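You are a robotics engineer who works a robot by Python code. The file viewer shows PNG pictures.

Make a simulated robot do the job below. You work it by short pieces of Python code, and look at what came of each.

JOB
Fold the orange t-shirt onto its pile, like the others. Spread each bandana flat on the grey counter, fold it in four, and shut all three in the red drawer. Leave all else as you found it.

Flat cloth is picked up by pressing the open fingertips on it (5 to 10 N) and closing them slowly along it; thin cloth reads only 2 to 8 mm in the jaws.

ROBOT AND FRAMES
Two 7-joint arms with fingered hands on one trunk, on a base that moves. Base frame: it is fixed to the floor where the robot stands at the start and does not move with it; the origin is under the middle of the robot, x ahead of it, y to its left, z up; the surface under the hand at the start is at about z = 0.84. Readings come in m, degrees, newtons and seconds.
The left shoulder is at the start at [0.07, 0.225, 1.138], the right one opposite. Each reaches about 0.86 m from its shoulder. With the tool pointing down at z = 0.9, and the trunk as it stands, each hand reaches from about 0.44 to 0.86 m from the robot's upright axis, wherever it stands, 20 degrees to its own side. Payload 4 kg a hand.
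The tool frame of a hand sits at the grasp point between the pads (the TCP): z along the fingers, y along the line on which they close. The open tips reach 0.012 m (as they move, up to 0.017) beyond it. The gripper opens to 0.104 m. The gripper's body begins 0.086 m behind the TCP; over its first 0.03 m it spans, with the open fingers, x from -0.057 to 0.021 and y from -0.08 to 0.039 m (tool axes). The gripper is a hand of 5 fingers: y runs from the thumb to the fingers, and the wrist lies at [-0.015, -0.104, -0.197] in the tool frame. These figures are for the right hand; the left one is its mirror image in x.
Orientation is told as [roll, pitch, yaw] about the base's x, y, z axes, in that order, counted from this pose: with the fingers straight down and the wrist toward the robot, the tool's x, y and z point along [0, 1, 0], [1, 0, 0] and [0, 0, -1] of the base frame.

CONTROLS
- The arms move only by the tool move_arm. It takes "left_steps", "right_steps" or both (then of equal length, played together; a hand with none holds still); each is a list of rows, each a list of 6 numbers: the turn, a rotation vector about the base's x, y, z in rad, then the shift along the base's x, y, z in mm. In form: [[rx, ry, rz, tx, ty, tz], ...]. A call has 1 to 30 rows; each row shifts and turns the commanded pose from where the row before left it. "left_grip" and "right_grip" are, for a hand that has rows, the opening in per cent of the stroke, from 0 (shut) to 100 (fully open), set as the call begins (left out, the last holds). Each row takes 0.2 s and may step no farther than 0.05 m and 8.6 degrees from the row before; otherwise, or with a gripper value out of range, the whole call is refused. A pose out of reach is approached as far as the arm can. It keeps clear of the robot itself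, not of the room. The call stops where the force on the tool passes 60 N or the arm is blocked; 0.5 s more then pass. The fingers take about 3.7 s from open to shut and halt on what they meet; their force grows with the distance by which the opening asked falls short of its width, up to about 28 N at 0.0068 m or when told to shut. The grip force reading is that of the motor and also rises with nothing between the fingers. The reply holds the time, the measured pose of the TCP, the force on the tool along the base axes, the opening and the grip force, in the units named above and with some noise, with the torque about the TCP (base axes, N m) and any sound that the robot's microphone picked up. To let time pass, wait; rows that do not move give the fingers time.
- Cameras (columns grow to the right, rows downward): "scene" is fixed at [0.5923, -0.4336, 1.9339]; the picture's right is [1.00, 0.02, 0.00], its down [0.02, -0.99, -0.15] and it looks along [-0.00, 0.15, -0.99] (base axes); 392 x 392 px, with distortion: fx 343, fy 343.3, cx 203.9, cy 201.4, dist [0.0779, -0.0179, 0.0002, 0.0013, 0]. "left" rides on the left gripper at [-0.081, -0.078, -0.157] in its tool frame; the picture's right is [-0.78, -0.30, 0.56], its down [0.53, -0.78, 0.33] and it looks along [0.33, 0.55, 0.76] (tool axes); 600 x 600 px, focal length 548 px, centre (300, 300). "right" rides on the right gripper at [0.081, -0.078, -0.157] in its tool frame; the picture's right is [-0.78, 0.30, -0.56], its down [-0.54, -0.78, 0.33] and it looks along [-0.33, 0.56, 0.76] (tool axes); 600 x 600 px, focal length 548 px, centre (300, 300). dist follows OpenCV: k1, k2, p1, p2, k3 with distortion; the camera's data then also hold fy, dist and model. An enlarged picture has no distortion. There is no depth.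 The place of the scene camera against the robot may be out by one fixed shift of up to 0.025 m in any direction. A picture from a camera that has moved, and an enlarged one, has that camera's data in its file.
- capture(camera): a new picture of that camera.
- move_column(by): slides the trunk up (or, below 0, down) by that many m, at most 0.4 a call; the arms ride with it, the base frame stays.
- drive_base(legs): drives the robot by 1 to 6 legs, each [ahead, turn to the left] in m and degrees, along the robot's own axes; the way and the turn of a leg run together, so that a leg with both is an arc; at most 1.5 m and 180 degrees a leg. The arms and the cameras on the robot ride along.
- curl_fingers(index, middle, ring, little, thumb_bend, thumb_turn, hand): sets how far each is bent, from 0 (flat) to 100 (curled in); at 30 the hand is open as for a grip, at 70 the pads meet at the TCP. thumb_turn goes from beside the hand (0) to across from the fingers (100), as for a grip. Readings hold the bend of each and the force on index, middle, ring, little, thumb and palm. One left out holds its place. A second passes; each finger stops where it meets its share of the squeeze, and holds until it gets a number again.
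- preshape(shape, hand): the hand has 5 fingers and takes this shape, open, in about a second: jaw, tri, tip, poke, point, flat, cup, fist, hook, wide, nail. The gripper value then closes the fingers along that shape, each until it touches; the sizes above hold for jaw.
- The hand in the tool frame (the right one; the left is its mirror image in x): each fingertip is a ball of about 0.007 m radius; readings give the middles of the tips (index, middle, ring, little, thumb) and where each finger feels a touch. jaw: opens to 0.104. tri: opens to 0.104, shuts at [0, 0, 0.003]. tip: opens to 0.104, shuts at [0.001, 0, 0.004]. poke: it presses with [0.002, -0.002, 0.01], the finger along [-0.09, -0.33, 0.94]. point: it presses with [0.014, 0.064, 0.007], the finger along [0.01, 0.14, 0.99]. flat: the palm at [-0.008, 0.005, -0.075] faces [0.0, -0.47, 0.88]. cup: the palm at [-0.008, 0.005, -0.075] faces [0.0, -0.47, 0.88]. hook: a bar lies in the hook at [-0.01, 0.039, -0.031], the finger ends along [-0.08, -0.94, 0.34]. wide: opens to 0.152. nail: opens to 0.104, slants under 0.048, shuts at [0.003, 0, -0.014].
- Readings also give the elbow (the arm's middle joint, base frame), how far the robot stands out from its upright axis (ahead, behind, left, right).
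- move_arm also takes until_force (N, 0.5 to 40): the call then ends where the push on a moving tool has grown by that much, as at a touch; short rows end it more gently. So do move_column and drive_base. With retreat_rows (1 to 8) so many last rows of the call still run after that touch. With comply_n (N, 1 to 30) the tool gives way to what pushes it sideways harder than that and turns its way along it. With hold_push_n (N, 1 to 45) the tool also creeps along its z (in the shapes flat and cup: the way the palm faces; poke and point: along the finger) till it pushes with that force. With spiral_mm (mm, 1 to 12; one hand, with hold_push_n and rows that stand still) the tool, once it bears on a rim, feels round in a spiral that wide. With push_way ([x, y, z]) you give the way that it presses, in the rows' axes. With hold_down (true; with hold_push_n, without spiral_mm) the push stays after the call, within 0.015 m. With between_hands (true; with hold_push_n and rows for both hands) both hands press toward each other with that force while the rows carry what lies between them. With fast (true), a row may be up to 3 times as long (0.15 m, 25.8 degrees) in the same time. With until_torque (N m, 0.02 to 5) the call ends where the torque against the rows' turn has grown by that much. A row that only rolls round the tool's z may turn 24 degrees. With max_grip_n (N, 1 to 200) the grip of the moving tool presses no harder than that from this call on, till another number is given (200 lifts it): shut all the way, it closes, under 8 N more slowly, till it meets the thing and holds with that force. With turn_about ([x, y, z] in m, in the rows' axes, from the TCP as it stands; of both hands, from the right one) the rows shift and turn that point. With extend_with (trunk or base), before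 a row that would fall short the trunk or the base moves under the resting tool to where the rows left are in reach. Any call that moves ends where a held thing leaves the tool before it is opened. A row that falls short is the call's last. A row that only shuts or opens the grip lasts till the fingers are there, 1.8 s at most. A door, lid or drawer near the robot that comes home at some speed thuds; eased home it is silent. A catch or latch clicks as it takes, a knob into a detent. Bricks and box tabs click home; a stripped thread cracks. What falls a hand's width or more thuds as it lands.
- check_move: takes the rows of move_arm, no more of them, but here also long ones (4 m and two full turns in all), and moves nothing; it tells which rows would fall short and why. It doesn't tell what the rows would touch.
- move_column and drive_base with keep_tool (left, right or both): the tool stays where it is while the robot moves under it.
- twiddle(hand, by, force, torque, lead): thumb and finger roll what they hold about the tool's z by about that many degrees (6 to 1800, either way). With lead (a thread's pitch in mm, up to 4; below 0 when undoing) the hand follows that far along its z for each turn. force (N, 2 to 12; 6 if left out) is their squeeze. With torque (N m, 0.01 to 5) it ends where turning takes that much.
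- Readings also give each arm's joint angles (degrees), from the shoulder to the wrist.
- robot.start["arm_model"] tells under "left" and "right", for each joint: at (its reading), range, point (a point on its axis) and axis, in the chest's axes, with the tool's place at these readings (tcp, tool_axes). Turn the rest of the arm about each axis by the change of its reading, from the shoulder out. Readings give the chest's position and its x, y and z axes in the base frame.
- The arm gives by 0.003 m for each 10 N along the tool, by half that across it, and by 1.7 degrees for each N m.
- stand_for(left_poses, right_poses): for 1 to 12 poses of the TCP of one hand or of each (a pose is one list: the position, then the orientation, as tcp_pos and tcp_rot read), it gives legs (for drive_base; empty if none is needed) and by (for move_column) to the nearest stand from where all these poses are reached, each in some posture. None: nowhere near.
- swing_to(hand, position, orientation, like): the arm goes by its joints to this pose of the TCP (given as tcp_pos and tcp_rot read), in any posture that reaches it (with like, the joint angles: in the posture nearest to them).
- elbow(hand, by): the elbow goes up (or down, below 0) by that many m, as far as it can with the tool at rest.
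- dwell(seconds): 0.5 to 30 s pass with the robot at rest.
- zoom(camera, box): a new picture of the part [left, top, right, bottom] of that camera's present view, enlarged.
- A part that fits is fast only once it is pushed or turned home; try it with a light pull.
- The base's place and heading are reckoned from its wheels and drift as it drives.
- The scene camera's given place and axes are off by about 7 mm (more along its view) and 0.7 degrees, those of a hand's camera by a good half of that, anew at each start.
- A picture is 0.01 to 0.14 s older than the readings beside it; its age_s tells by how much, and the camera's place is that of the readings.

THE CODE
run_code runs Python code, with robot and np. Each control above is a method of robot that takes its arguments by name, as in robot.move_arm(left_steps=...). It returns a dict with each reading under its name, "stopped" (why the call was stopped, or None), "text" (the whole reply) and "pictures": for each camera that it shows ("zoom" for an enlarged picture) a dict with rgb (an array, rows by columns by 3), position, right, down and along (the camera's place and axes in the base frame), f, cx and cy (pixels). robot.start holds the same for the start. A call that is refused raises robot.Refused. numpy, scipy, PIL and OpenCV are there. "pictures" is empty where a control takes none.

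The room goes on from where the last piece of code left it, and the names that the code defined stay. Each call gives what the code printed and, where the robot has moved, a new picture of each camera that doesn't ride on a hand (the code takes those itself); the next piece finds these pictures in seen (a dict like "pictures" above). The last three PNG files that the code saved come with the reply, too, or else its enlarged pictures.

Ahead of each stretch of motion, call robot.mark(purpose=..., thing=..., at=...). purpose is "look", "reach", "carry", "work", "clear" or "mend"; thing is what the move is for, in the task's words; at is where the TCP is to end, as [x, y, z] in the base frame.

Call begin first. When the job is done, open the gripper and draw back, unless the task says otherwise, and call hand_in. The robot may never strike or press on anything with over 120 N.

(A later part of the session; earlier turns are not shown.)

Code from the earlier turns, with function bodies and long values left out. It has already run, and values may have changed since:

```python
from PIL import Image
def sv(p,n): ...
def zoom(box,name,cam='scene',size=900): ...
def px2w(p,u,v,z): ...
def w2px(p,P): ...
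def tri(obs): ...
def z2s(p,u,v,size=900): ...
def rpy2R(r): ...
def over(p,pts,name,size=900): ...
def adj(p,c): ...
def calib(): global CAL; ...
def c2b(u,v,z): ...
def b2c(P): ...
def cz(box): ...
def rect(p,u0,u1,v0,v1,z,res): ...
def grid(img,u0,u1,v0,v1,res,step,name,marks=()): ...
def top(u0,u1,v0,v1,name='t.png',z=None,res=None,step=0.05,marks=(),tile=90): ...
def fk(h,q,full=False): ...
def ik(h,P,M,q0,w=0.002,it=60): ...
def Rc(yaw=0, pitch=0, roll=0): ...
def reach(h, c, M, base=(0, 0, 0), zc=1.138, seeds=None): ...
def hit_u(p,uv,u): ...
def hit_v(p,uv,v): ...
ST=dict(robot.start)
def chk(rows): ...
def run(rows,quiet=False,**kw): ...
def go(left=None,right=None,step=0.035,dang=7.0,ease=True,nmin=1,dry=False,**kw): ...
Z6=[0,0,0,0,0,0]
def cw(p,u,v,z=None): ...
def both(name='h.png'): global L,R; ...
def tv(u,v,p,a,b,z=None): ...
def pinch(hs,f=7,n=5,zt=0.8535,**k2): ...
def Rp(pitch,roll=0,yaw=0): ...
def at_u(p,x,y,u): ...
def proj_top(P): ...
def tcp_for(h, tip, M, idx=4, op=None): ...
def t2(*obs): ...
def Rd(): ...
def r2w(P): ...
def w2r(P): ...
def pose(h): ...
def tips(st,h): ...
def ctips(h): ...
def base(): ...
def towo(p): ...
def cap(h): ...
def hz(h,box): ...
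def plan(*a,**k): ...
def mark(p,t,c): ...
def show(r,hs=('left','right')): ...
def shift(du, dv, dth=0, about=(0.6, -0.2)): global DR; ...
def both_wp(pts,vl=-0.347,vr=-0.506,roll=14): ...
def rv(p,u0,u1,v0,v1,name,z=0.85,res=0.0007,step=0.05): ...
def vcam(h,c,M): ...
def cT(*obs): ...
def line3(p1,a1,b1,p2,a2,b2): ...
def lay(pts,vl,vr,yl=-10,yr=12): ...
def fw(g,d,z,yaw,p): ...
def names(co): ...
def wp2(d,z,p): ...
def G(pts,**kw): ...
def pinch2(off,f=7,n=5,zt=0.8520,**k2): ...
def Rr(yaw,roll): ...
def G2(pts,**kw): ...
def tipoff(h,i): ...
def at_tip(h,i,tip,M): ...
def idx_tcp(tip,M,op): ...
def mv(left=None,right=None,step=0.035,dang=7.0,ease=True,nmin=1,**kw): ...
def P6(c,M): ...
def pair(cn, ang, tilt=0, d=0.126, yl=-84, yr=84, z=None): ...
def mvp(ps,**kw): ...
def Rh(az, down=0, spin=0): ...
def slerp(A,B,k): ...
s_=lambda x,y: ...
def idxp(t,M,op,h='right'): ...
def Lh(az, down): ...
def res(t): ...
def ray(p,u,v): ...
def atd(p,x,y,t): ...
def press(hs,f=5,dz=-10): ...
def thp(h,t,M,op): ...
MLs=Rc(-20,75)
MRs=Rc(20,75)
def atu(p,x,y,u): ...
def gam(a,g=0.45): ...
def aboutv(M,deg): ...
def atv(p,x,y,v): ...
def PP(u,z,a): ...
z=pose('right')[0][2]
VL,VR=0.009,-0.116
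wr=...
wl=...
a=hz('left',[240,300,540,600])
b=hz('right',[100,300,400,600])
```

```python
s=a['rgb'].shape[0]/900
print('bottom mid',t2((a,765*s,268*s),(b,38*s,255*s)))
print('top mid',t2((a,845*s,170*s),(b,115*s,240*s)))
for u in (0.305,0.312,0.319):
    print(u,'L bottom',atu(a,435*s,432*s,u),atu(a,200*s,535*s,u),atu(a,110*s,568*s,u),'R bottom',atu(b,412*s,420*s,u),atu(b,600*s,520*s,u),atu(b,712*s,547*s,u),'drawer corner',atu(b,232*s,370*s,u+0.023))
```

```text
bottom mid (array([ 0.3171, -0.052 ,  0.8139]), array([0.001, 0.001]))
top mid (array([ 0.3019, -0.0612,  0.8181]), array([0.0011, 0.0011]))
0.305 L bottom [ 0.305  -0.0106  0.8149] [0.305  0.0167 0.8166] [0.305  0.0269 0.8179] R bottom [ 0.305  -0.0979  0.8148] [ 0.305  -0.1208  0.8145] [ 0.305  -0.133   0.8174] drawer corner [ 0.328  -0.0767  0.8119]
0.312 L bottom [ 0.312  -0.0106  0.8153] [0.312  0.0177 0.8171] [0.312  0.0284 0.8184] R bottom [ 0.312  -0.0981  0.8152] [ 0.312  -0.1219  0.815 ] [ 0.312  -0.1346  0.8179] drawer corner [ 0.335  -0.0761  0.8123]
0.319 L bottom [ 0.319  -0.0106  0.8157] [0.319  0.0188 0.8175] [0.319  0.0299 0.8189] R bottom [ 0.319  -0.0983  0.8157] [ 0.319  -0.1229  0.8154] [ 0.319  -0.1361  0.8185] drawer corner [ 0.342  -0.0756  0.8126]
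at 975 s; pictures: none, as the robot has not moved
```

```python
Ml=Rc(-20,66); Mr=Rc(20,66)
wl=[idxp((0.327,-0.006,0.858),Ml,50,'left')]; wr=[idxp((0.327,-0.102,0.858),Mr,50,'right')]
mark('mend','yellow bandana',wr[-1][0])
mv(left=wl,right=wr,step=0.01,dang=4)
press(['left','right'],4,dz=-8)
print(ctips('left'),ctips('right'))
pl,Ml=pose('left'); pr,Mr=pose('right')
d=np.array([0.012,-0.001,0])
mv(left=[(tuple(pl+d),Ml)],right=[(tuple(pr+d),Mr)],step=0.004,hold_push_n=4,push_way=[0,0,-1])
print(ctips('left'),ctips('right'))
top(0.24,0.74,-0.30,0.20,'t.png')
both('h.png')
```

```text
L c [0.3119 0.0055 0.8307] rot [0.3, -65.8, -34.5] F [4.3, 0.6, -2.0] op 0.0504 gf 0.0 elb [0.07 0.37 0.95]
R c [ 0.3125 -0.1138  0.8305] rot [0.7, -66.2, 4.8] F [-1.2, -1.0, -0.1] op 0.0516 gf 0.1 elb [ 0.13 -0.46  0.99]
  t 976.8 chest z 1.1882 ['stops so far: 2, the hardest at 76 N']
L c [0.3118 0.0057 0.8171] rot [0.4, -66.3, -34.6] F [3.3, 0.1, 4.1] op 0.0533 gf 0.0 elb [0.07 0.37 0.95]
R c [ 0.3122 -0.1142  0.8168] rot [0.7, -66.7, 4.8] F [-3.0, -2.8, 2.5] op 0.0538 gf 0.1 elb [ 0.13 -0.46  0.98]
  t 978.3 chest z 1.1883 ['stops so far: 2, the hardest at 76 N']
[[ 0.3264 -0.0056  0.8475]
 [ 0.3336  0.0096  0.8474]
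 [ 0.3336  0.0265  0.8468]
 [ 0.3298  0.046   0.8546]
 [ 0.302   0.0097  0.7847]] [[ 0.327  -0.1031  0.8478]
 [ 0.3329 -0.1189  0.8475]
 [ 0.3344 -0.1355  0.8477]
 [ 0.3294 -0.1522  0.8549]
 [ 0.3019 -0.1177  0.7846]]
L c [0.3227 0.0041 0.8188] rot [0.3, -66.5, -34.6] F [1.2, 1.3, 4.9] op 0.0516 gf 0.1 elb [0.08 0.36 0.95]
R c [ 0.3225 -0.1142  0.8179] rot [0.5, -66.8, 5.1] F [-4.1, -0.2, 6.7] op 0.0523 gf 0.1 elb [ 0.13 -0.45  0.98]
  t 980.1 chest z 1.1883 ['stops so far: 2, the hardest at 76 N']
[[ 0.3362 -0.0072  0.8469]
 [ 0.341   0.009   0.8469]
 [ 0.3443  0.0249  0.8485]
 [ 0.3405  0.0445  0.8563]
 [ 0.3129  0.0081  0.7864]] [[ 0.3356 -0.1034  0.8465]
 [ 0.3425 -0.1194  0.8463]
 [ 0.344  -0.1357  0.8482]
 [ 0.3397 -0.1521  0.856 ]
 [ 0.3123 -0.1177  0.7856]]
top: u=0.740-row*0.00050, v=0.200-col*0.00050
at 982 s; pictures: scene, t.png, h.png
```

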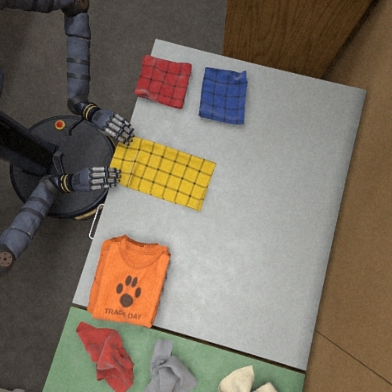

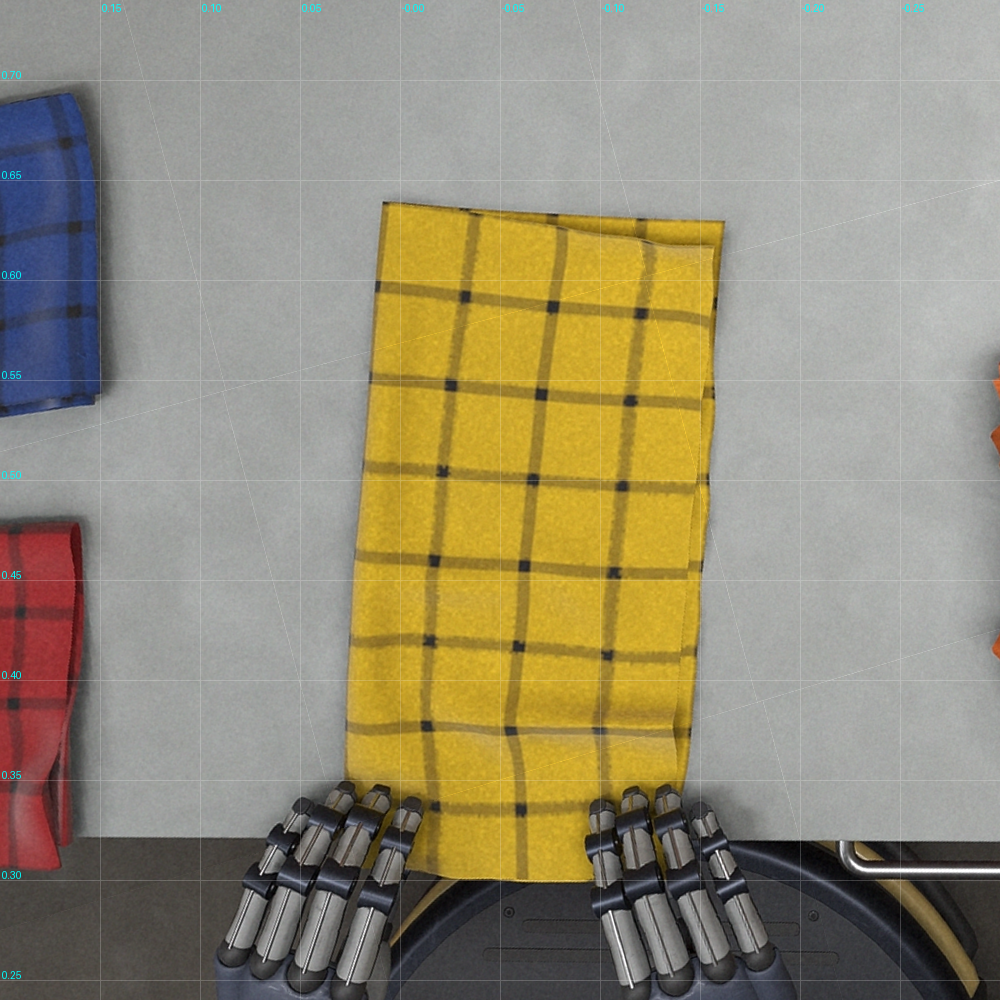

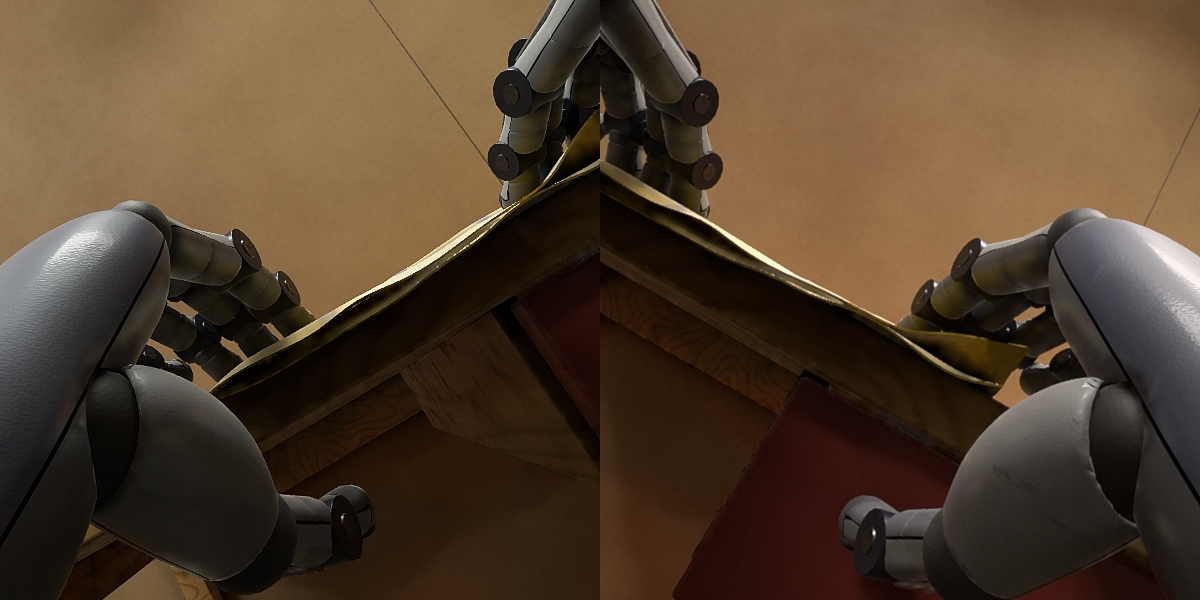

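```python
VL,VR=0.008,-0.117
path=[(0.309,0.797,Rc(-20,69),Rc(20,69)),(0.310,0.806,Rc(-20,73),Rc(20,73)),(0.3115,0.814,MLs,MRs)]
wl=[thp('left',(u,VL,z),A,50) for u,z,A,B in path]; wr=[thp('right',(u,VR,z),B,50) for u,z,A,B in path]
mark('reach','yellow bandana',wr[-1][0])
mv(left=wl,right=wr,step=0.008,dang=3)
print(ctips('left'),ctips('right'))
both('h.png')
```

```text
L c [0.3179 0.0057 0.8442] rot [-0.5, -74.3, -34.0] F [4.2, 0.7, -2.7] op 0.0514 gf 0.0 elb [0.07 0.36 0.95]
R c [ 0.3187 -0.1162  0.8438] rot [-0.5, -74.5, 6.2] F [-0.9, -4.0, -0.8] op 0.0514 gf 0.2 elb [ 0.13 -0.46  0.98]
  t 983.7 chest z 1.1882 ['stops so far: 2, the hardest at 76 N']
[[ 0.3277 -0.0042  0.8743]
 [ 0.3333  0.012   0.8738]
 [ 0.3358  0.028   0.8753]
 [ 0.3312  0.0479  0.8816]
 [ 0.3124  0.008   0.8107]] [[ 0.328  -0.1065  0.8743]
 [ 0.3349 -0.1225  0.8743]
 [ 0.3362 -0.1389  0.8757]
 [ 0.3311 -0.1556  0.8823]
 [ 0.3127 -0.1184  0.8104]]
at 984 s; pictures: scene, h.png
```

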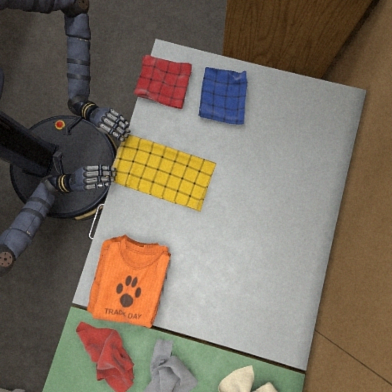

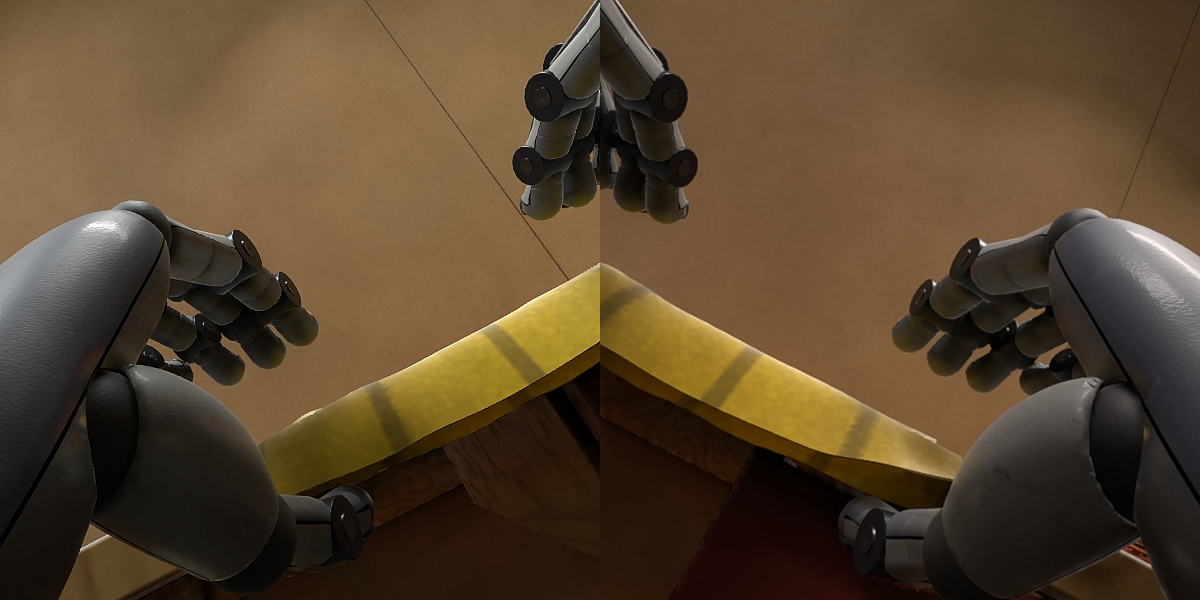

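```python
a=hz('left',[240,300,600,600]); b=hz('right',[60,300,420,600])
Image.fromarray(np.hstack([gam(a['rgb']),gam(b['rgb'])])).resize((1800,900),Image.LANCZOS).save('h.png')
top(0.24,0.44,-0.20,0.10,'t.png')
print(a['rgb'].shape)
```

```text
top: u=0.440-row*0.00030, v=0.100-col*0.00030
(600, 600, 3)
at 984 s; pictures: h.png, t.png
```

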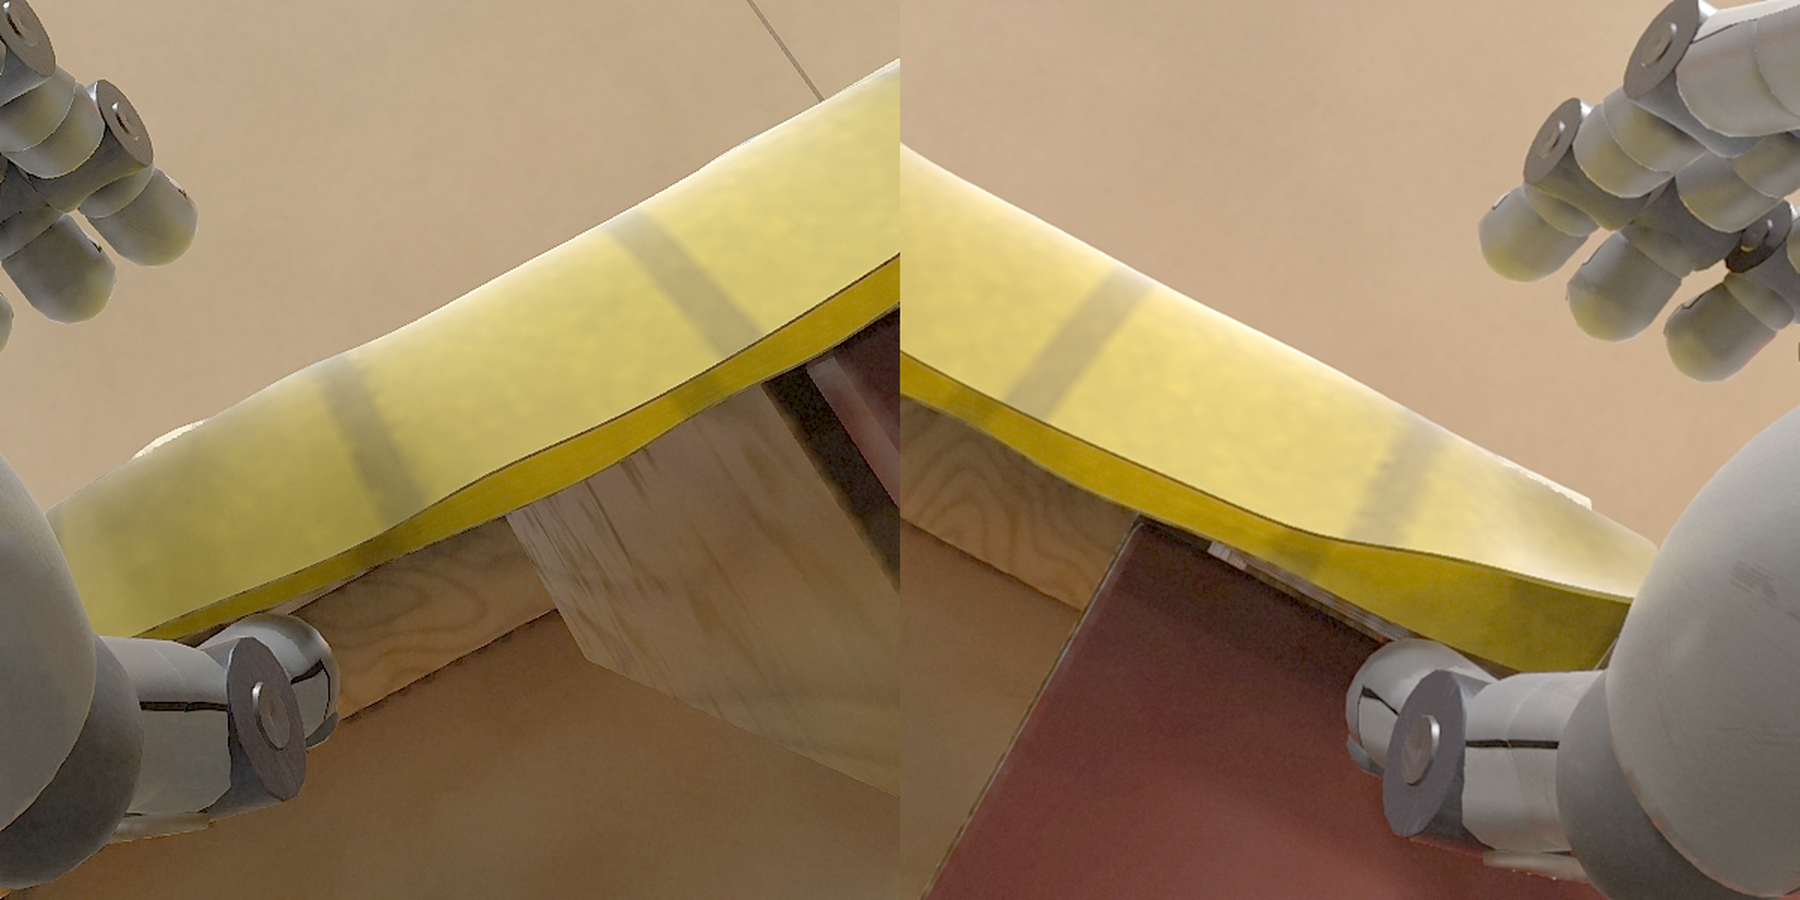

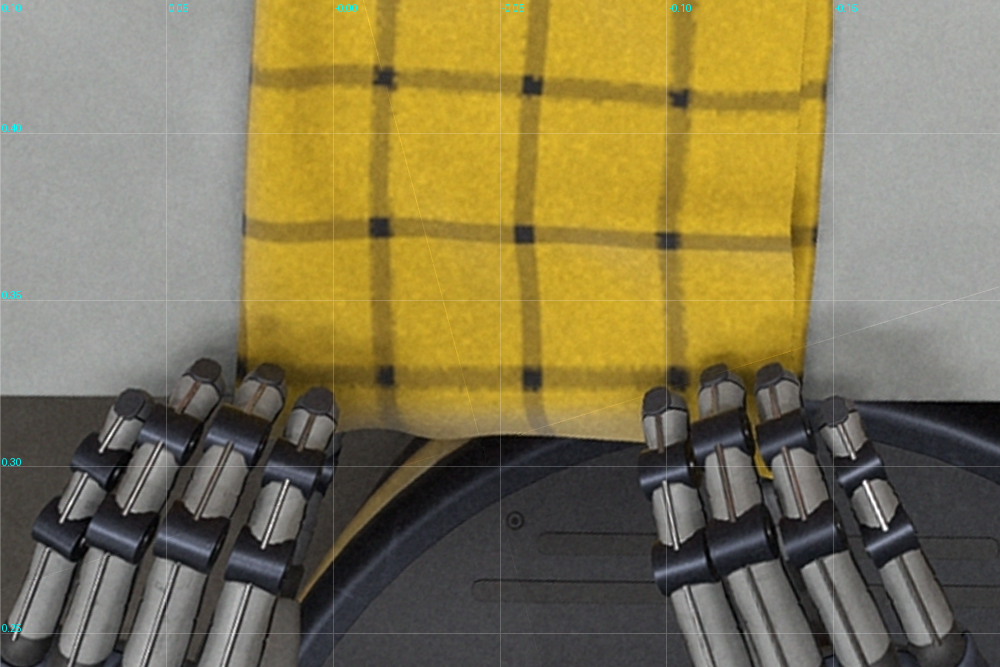

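```python
s=600/900
print('bottom mid',t2((a,690*s,412*s),(b,47*s,407*s)))
print('top mid',t2((a,742*s,347*s),(b,122*s,410*s)))
# drawer corner in both cameras as a check on the triangulation
print('drawer corner',t2((a,812*s,368*s),(b,237*s,523*s)))
for v in (-0.0106,): print(atv(a,365*s,565*s,v))
print(ST['left_finger forces'],ST['right_finger forces'])
a2=hz('left',[290,440,410,560]); b2=hz('right',[220,440,340,560])
Image.fromarray(np.hstack([gam(a2['rgb']),gam(b2['rgb'])])).resize((1600,800),Image.LANCZOS).save('h.png')
```

```text
bottom mid (array([ 0.3047, -0.0523,  0.8141]), array([0.0009, 0.0009]))
top mid (array([ 0.3011, -0.0608,  0.8178]), array([0.0011, 0.0011]))
drawer corner (array([ 0.3323, -0.0763,  0.812 ]), array([0.0007, 0.0007]))
[ 0.1975 -0.0106  0.8159]
[0.0, 0.0, 0.0, 0.0, 0.1, 0.0] [0.0, 0.1, 0.0, 0.0, 0.0, 0.0]
at 984 s; pictures: h.png
```

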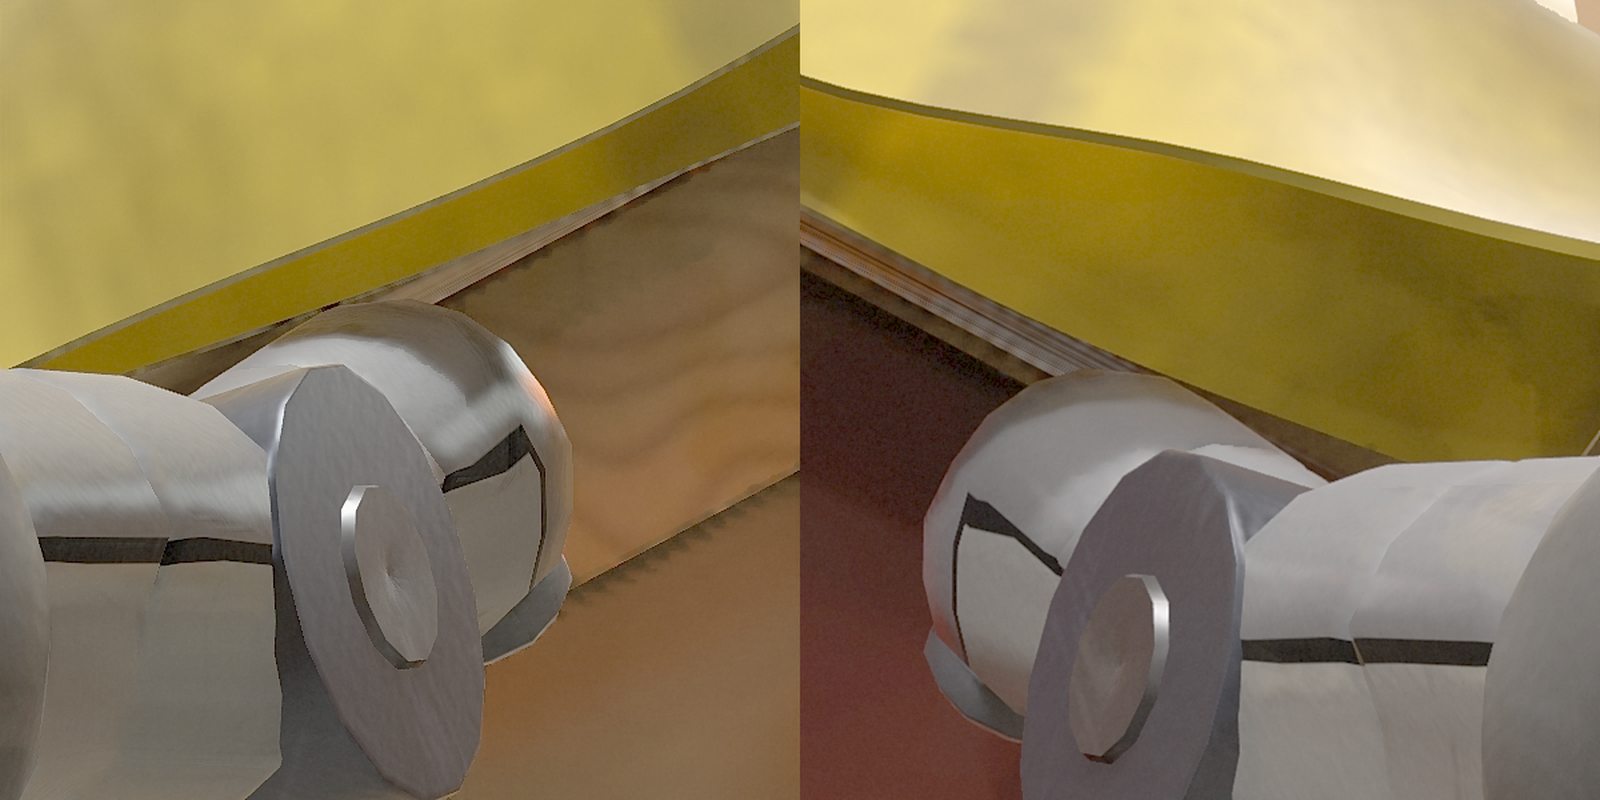

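```python
path=[(0.3108,0.819),(0.308,0.826)]
wl=[thp('left',(u,VL,z),MLs,50) for u,z in path]; wr=[thp('right',(u,VR,z),MRs,50) for u,z in path]
mv(left=wl,right=wr,step=0.004)
print(ctips('left')[4],ctips('right')[4])
a2=hz('left',[250,380,450,580]); b2=hz('right',[180,380,380,580])
Image.fromarray(np.hstack([gam(a2['rgb']),gam(b2['rgb'])])).resize((1600,800),Image.LANCZOS).save('h.png')
```

```text
L c [0.3144 0.0063 0.8588] rot [0.3, -75.4, -34.7] F [3.1, 1.1, -2.4] op 0.0514 gf 0.1 elb [0.07 0.37 0.95]
R c [ 0.3135 -0.1146  0.8594] rot [-0.6, -74.9, 6.3] F [0.7, -2.6, -1.9] op 0.0514 gf 0.0 elb [ 0.13 -0.46  0.98]
  t 985.5 chest z 1.1882 ['stops so far: 2, the hardest at 76 N']
[0.3095 0.0085 0.8252] [ 0.3078 -0.1168  0.8259]
at 985 s; pictures: scene, h.png
```

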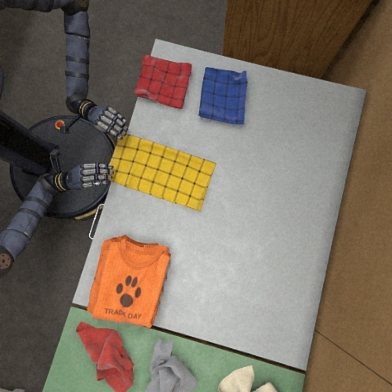

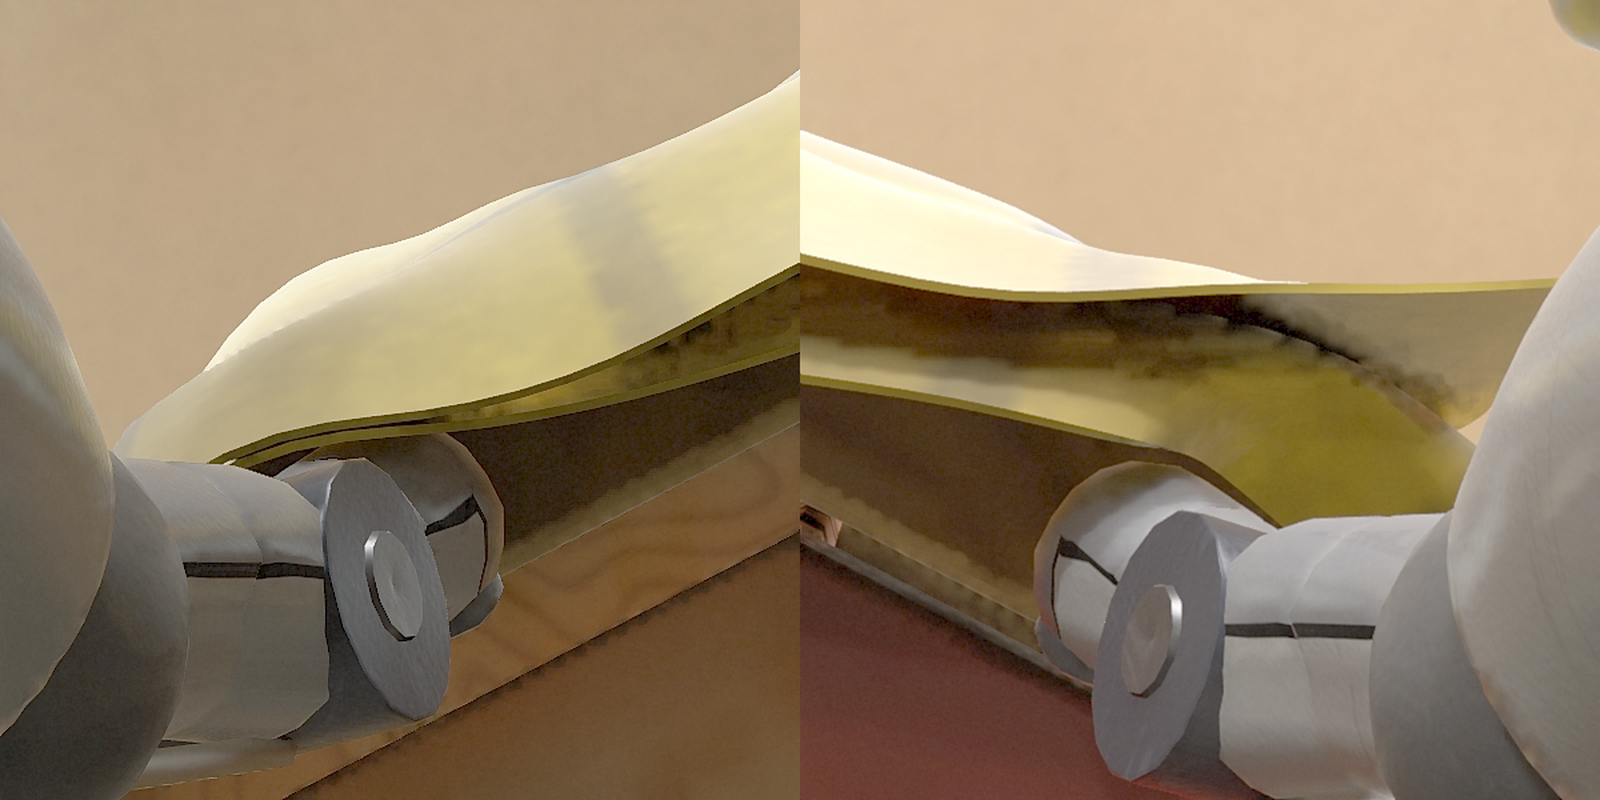

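```python
wl=[thp('left',(u,VL,z),MLs,50) for u,z in [(0.305,0.833),(0.305,0.840),(0.308,0.847)]]
wr=[thp('right',(u,v,z),MRs,50) for u,v,z in [(0.303,VR-0.002,0.832),(0.301,VR-0.003,0.840),(0.303,VR-0.003,0.847)]]
mv(left=wl,right=wr,step=0.005)
print(ctips('left')[4],ctips('right')[4])
a2=hz('left',[250,380,450,580]); b2=hz('right',[180,380,380,580])
Image.fromarray(np.hstack([gam(a2['rgb']),gam(b2['rgb'])])).resize((1600,800),Image.LANCZOS).save('h.png')
```

```text
L c [0.3129 0.0067 0.8801] rot [-1.0, -75.0, -33.0] F [4.5, 0.7, -1.8] op 0.0514 gf 0.1 elb [0.07 0.37 0.96]
R c [ 0.3084 -0.1184  0.8799] rot [1.1, -74.9, 4.5] F [0.5, -1.3, -3.0] op 0.0514 gf 0.0 elb [ 0.13 -0.47  0.99]
  t 987.1 chest z 1.1888 ['stops so far: 2, the hardest at 76 N']
[0.3077 0.0087 0.8465] [ 0.3026 -0.1203  0.8464]
at 987 s; pictures: scene, h.png
```

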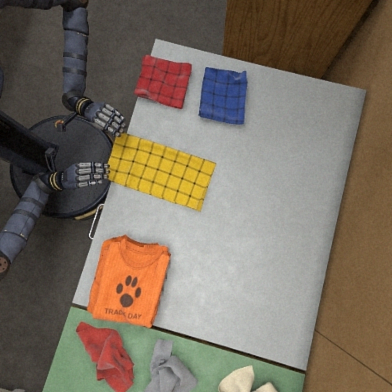

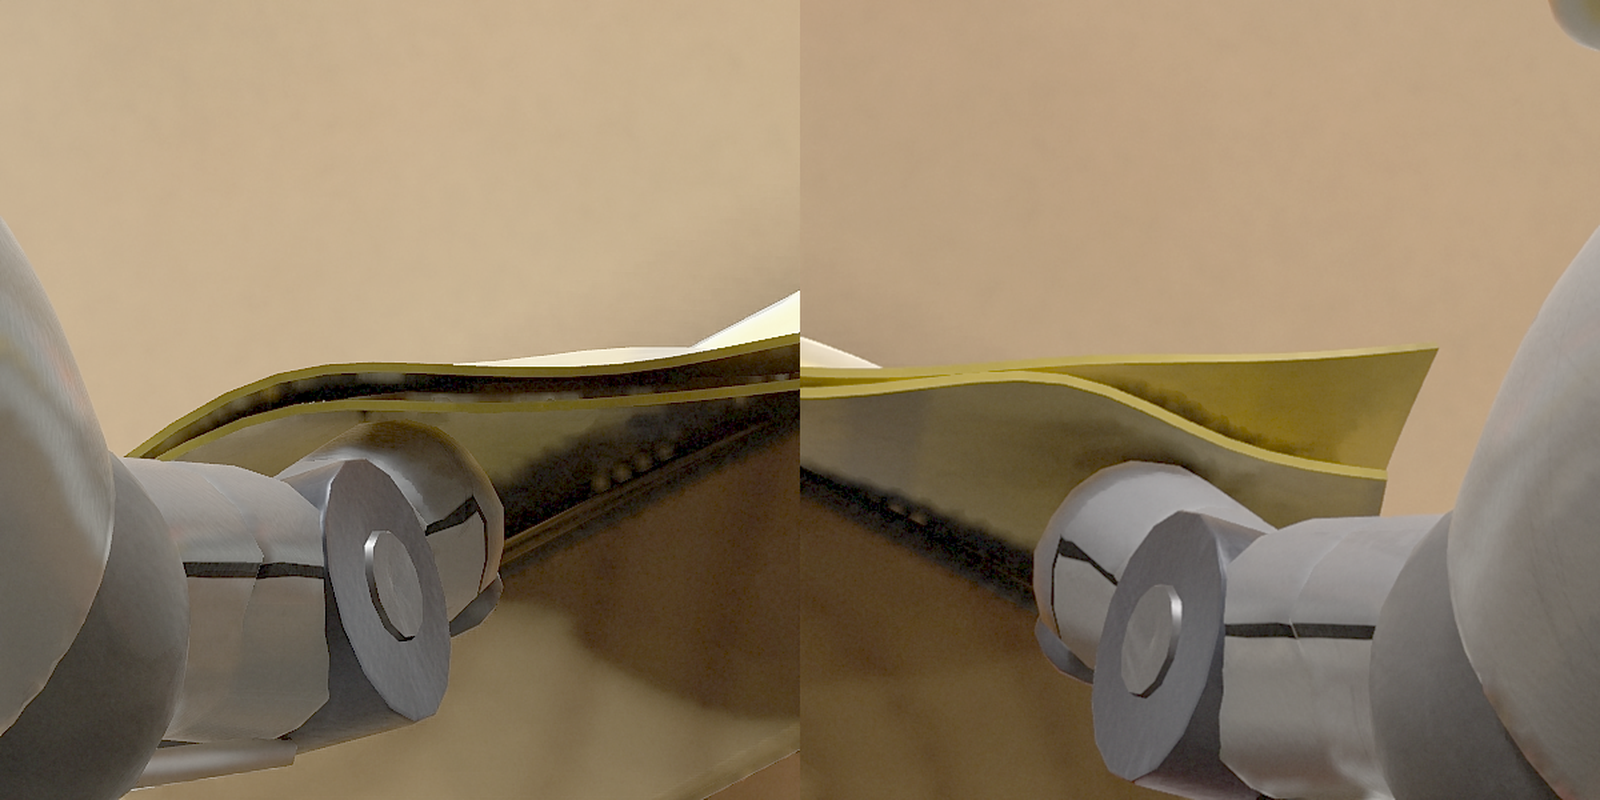

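```python
VR=-0.119
path=[(0.314,0.855),(0.322,0.856)]
mv(left=[thp('left',(u,VL,z),MLs,50) for u,z in path],right=[thp('right',(u,VR,z),MRs,50) for u,z in path],step=0.006)
mv(left=[thp('left',(0.322,VL,0.856),MLs,0)],right=[thp('right',(0.322,VR,0.856),MRs,0)],nmin=9,ease=False,left_grip=0,right_grip=0)
show(robot.move_arm(left_steps=[Z6]*2,right_steps=[Z6]*2))
both('h.png')
top(0.24,0.74,-0.30,0.20,'t.png')
```

```text
L c [0.3278 0.0053 0.8889] rot [0.8, -74.6, -35.2] F [3.1, 1.3, -1.6] op 0.0514 gf 0.2 elb [0.08 0.38 0.96]
R c [ 0.3273 -0.1174  0.8893] rot [-0.8, -74.9, 6.4] F [-2.3, -0.8, -0.9] op 0.0514 gf 0.1 elb [ 0.14 -0.47  1.  ]
  t 988.6 chest z 1.1888 ['stops so far: 2, the hardest at 76 N']
L c [0.3215 0.0085 0.8642] rot [-0.8, -75.0, -33.6] F [4.4, 1.4, -1.3] op 0.0 gf 4.8 elb [0.08 0.37 0.96]
R c [ 0.3211 -0.1188  0.8644] rot [-0.5, -74.9, 6.2] F [-2.0, -2.0, 0.2] op 0.0 gf 27.7 elb [ 0.13 -0.46  0.99]
  t 990.9 chest z 1.1876 ['stops so far: 2, the hardest at 76 N']
L c [0.3216 0.0082 0.8643] rot [-1.1, -75.0, -33.3] F [4.1, 0.7, -0.9] op 0.0 gf 27.8 elb [0.08 0.37 0.96]
R c [ 0.3213 -0.1189  0.8643] rot [-0.6, -74.9, 6.2] F [-2.1, -2.7, 0.4] op 0.0 gf 28.3 elb [ 0.13 -0.46  0.99]
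  t 991.6 chest z 1.1876 ['stops so far: 2, the hardest at 76 N']
top: u=0.740-row*0.00050, v=0.200-col*0.00050
at 992 s; pictures: scene, h.png, t.png
```

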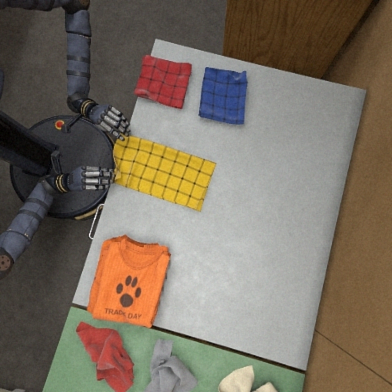

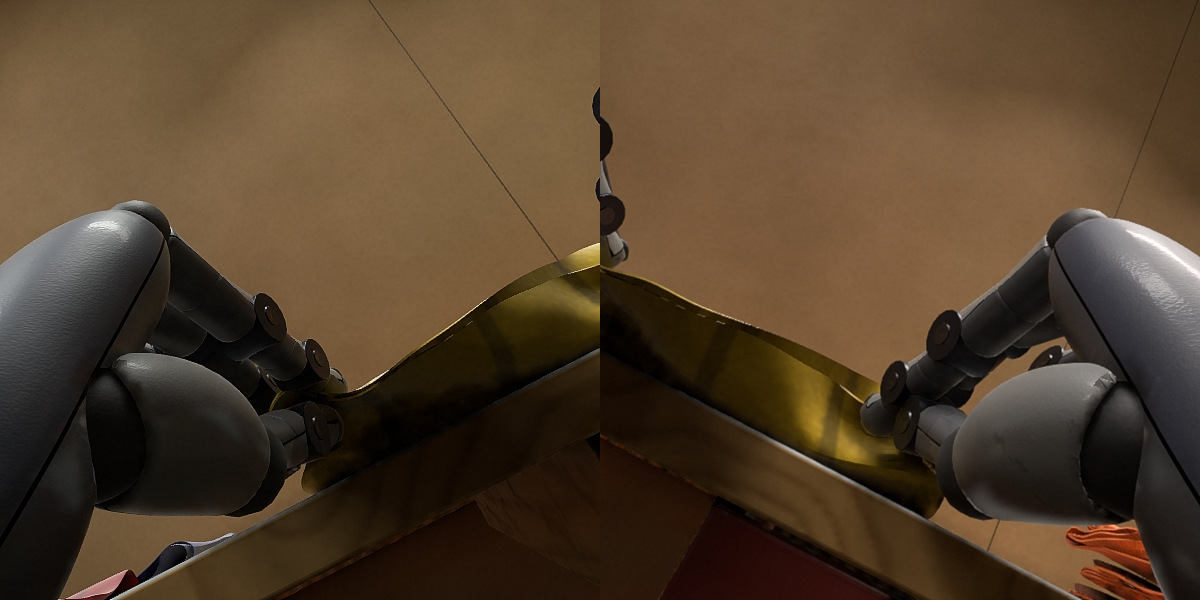

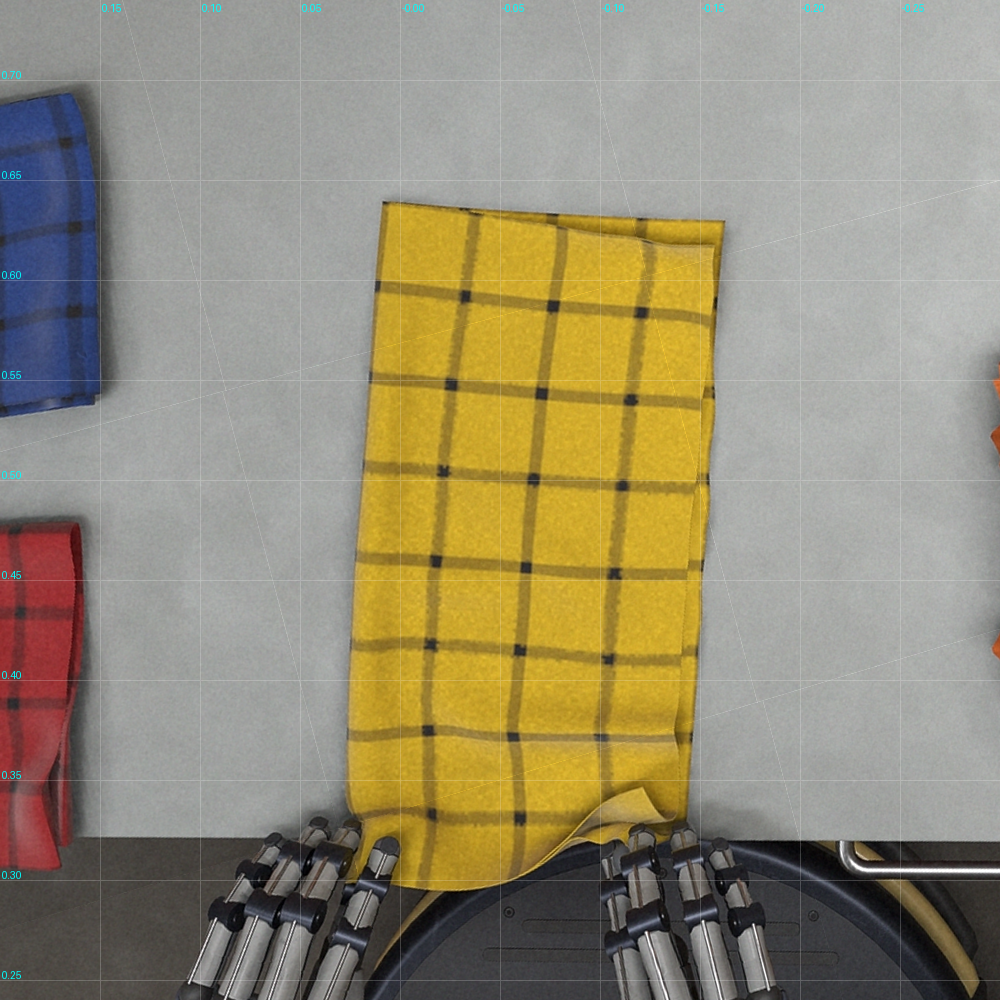

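```python
mark('mend','yellow bandana',thp('right',(0.30,VR,0.83),MRs,50)[0])
mv(right=[thp('right',(0.305,VR,0.850),MRs,10),thp('right',(0.296,VR,0.838),MRs,30),thp('right',(0.300,VR,0.826),MRs,50)],nmin=9,ease=False,right_grip=50)
print(ctips('right'))
both('h.png')
top(0.24,0.44,-0.20,0.10,'t.png')
```

```text
R c [ 0.3054 -0.1165  0.8593] rot [1.1, -75.4, 5.0] F [-1.6, -1.6, -2.6] op 0.0518 gf 0.0 elb [ 0.13 -0.46  0.98]
  t 994.5 chest z 1.1876 ['stops so far: 2, the hardest at 76 N']
[[ 0.3157 -0.1065  0.8904]
 [ 0.3202 -0.1226  0.8905]
 [ 0.3232 -0.1382  0.8914]
 [ 0.3174 -0.1573  0.896 ]
 [ 0.3005 -0.1183  0.8255]]
top: u=0.440-row*0.00030, v=0.100-col*0.00030
at 995 s; pictures: scene, h.png, t.png
```

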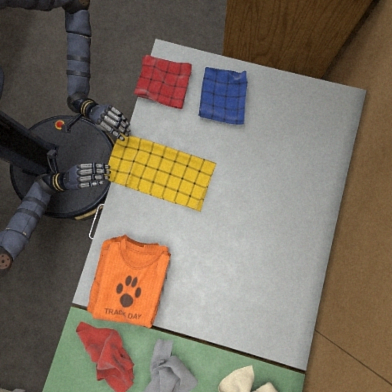

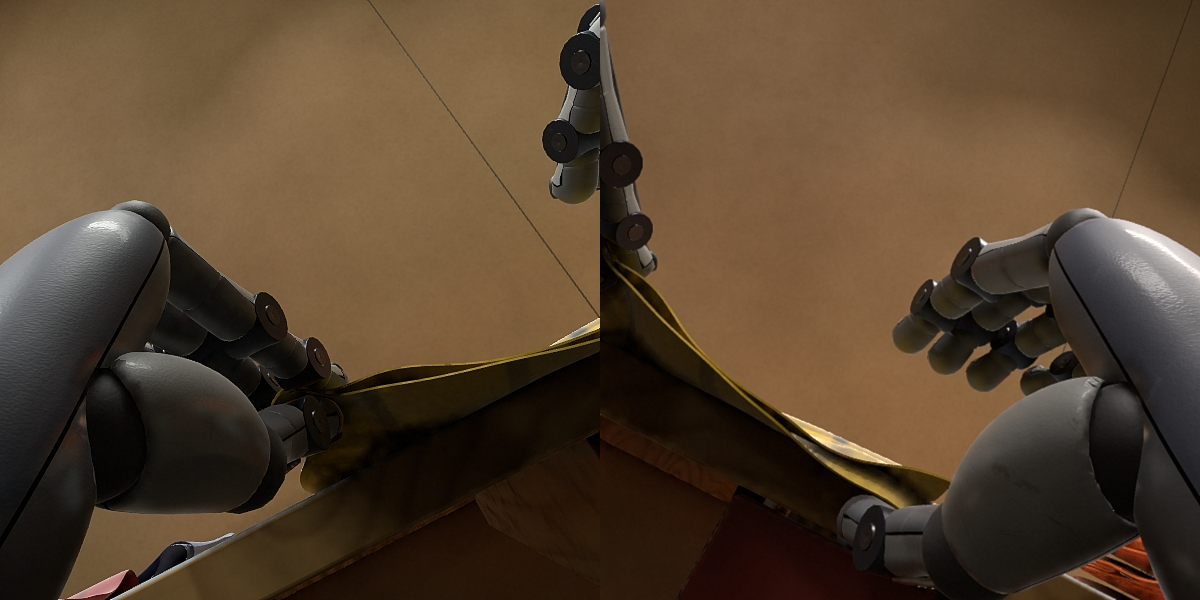

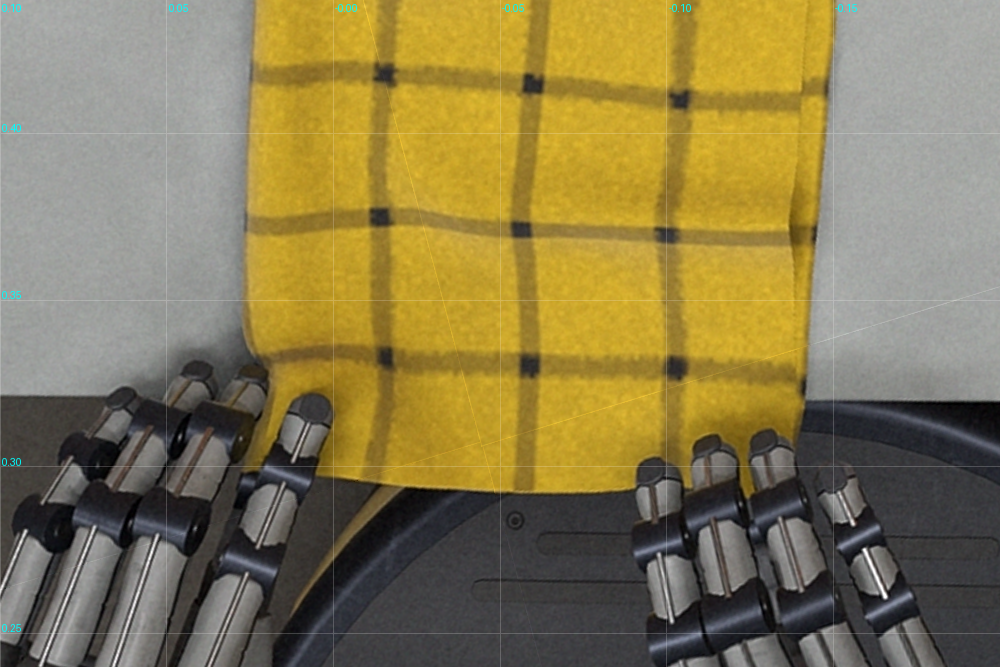

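```python
mark('reach','yellow bandana',thp('right',(0.318,VR,0.852),MRs,0)[0])
mv(right=[thp('right',(0.308,VR,0.830),MRs,40),thp('right',(0.311,VR,0.836),MRs,28),thp('right',(0.3115,VR,0.842),MRs,15)],nmin=7,ease=False,right_grip=15)
print(ctips('right'))
b2=hz('right',[150,320,400,570]); Image.fromarray(gam(b2['rgb'])).resize((900,900),Image.LANCZOS).save('h.png')
top(0.24,0.44,-0.20,0.10,'t.png')
```

```text
R c [ 0.3125 -0.1192  0.8574] rot [0.0, -75.1, 5.6] F [-1.2, -0.5, -1.4] op 0.0144 gf 0.1 elb [ 0.13 -0.46  0.98]
  t 996.3 chest z 1.1876 ['stops so far: 2, the hardest at 76 N']
[[ 0.3172 -0.1112  0.871 ]
 [ 0.3238 -0.1271  0.871 ]
 [ 0.3258 -0.1432  0.8722]
 [ 0.3208 -0.1622  0.8776]
 [ 0.3119 -0.1195  0.8424]]
top: u=0.440-row*0.00030, v=0.100-col*0.00030
at 996 s; pictures: scene, h.png, t.png
```

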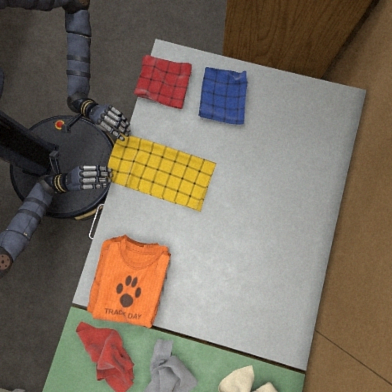

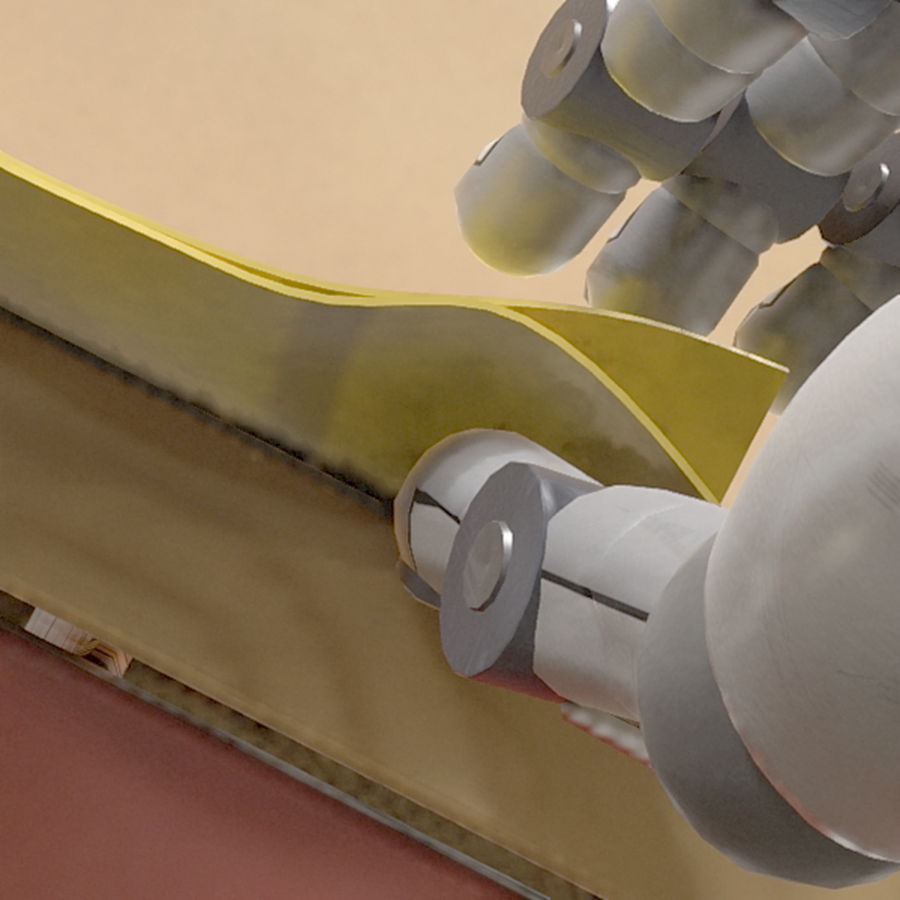

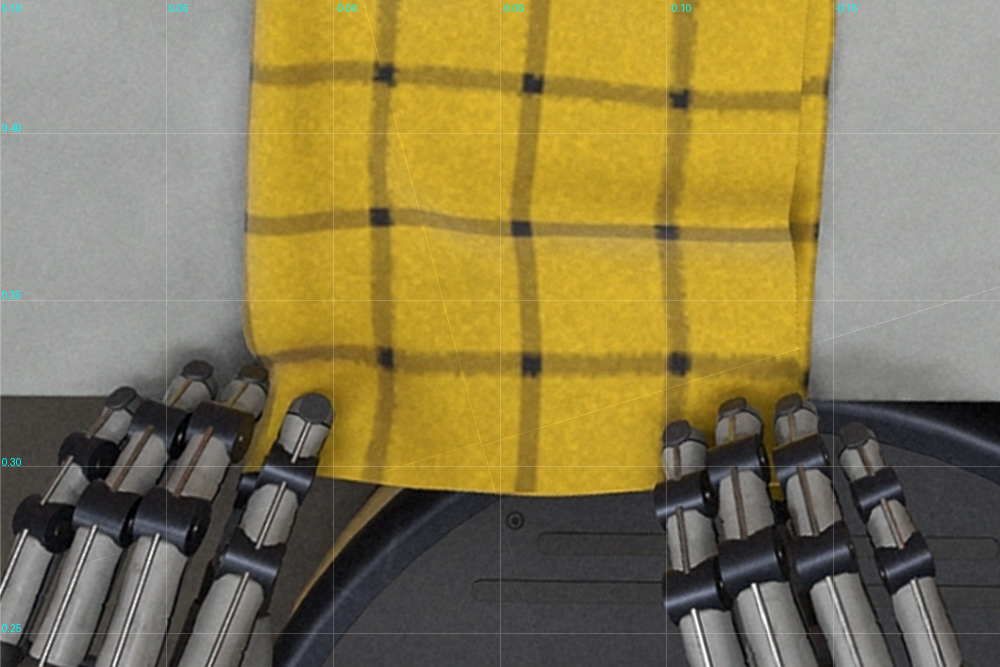

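```python
mv(right=[thp('right',(0.3135,VR,0.847),MRs,8),thp('right',(0.316,VR,0.851),MRs,0)],nmin=4,ease=False,right_grip=0)
show(robot.move_arm(right_steps=[Z6]*3),['right'])
b2=hz('right',[150,320,400,570]); Image.fromarray(gam(b2['rgb'])).resize((900,900),Image.LANCZOS).save('h.png')
top(0.24,0.44,-0.20,0.10,'t.png')
```

```text
R c [ 0.3145 -0.1186  0.8594] rot [0.0, -75.1, 5.6] F [-1.9, -2.6, -2.3] op 0.0 gf 28.1 elb [ 0.13 -0.46  0.98]
  t 997.6 chest z 1.1876 ['stops so far: 2, the hardest at 76 N']
R c [ 0.3148 -0.1187  0.8592] rot [0.0, -75.0, 5.6] F [-2.0, -2.1, -1.8] op 0.0 gf 27.8 elb [ 0.13 -0.46  0.98]
  t 998.4 chest z 1.1876 ['stops so far: 2, the hardest at 76 N']
top: u=0.440-row*0.00030, v=0.100-col*0.00030
at 998 s; pictures: scene, h.png, t.png
```

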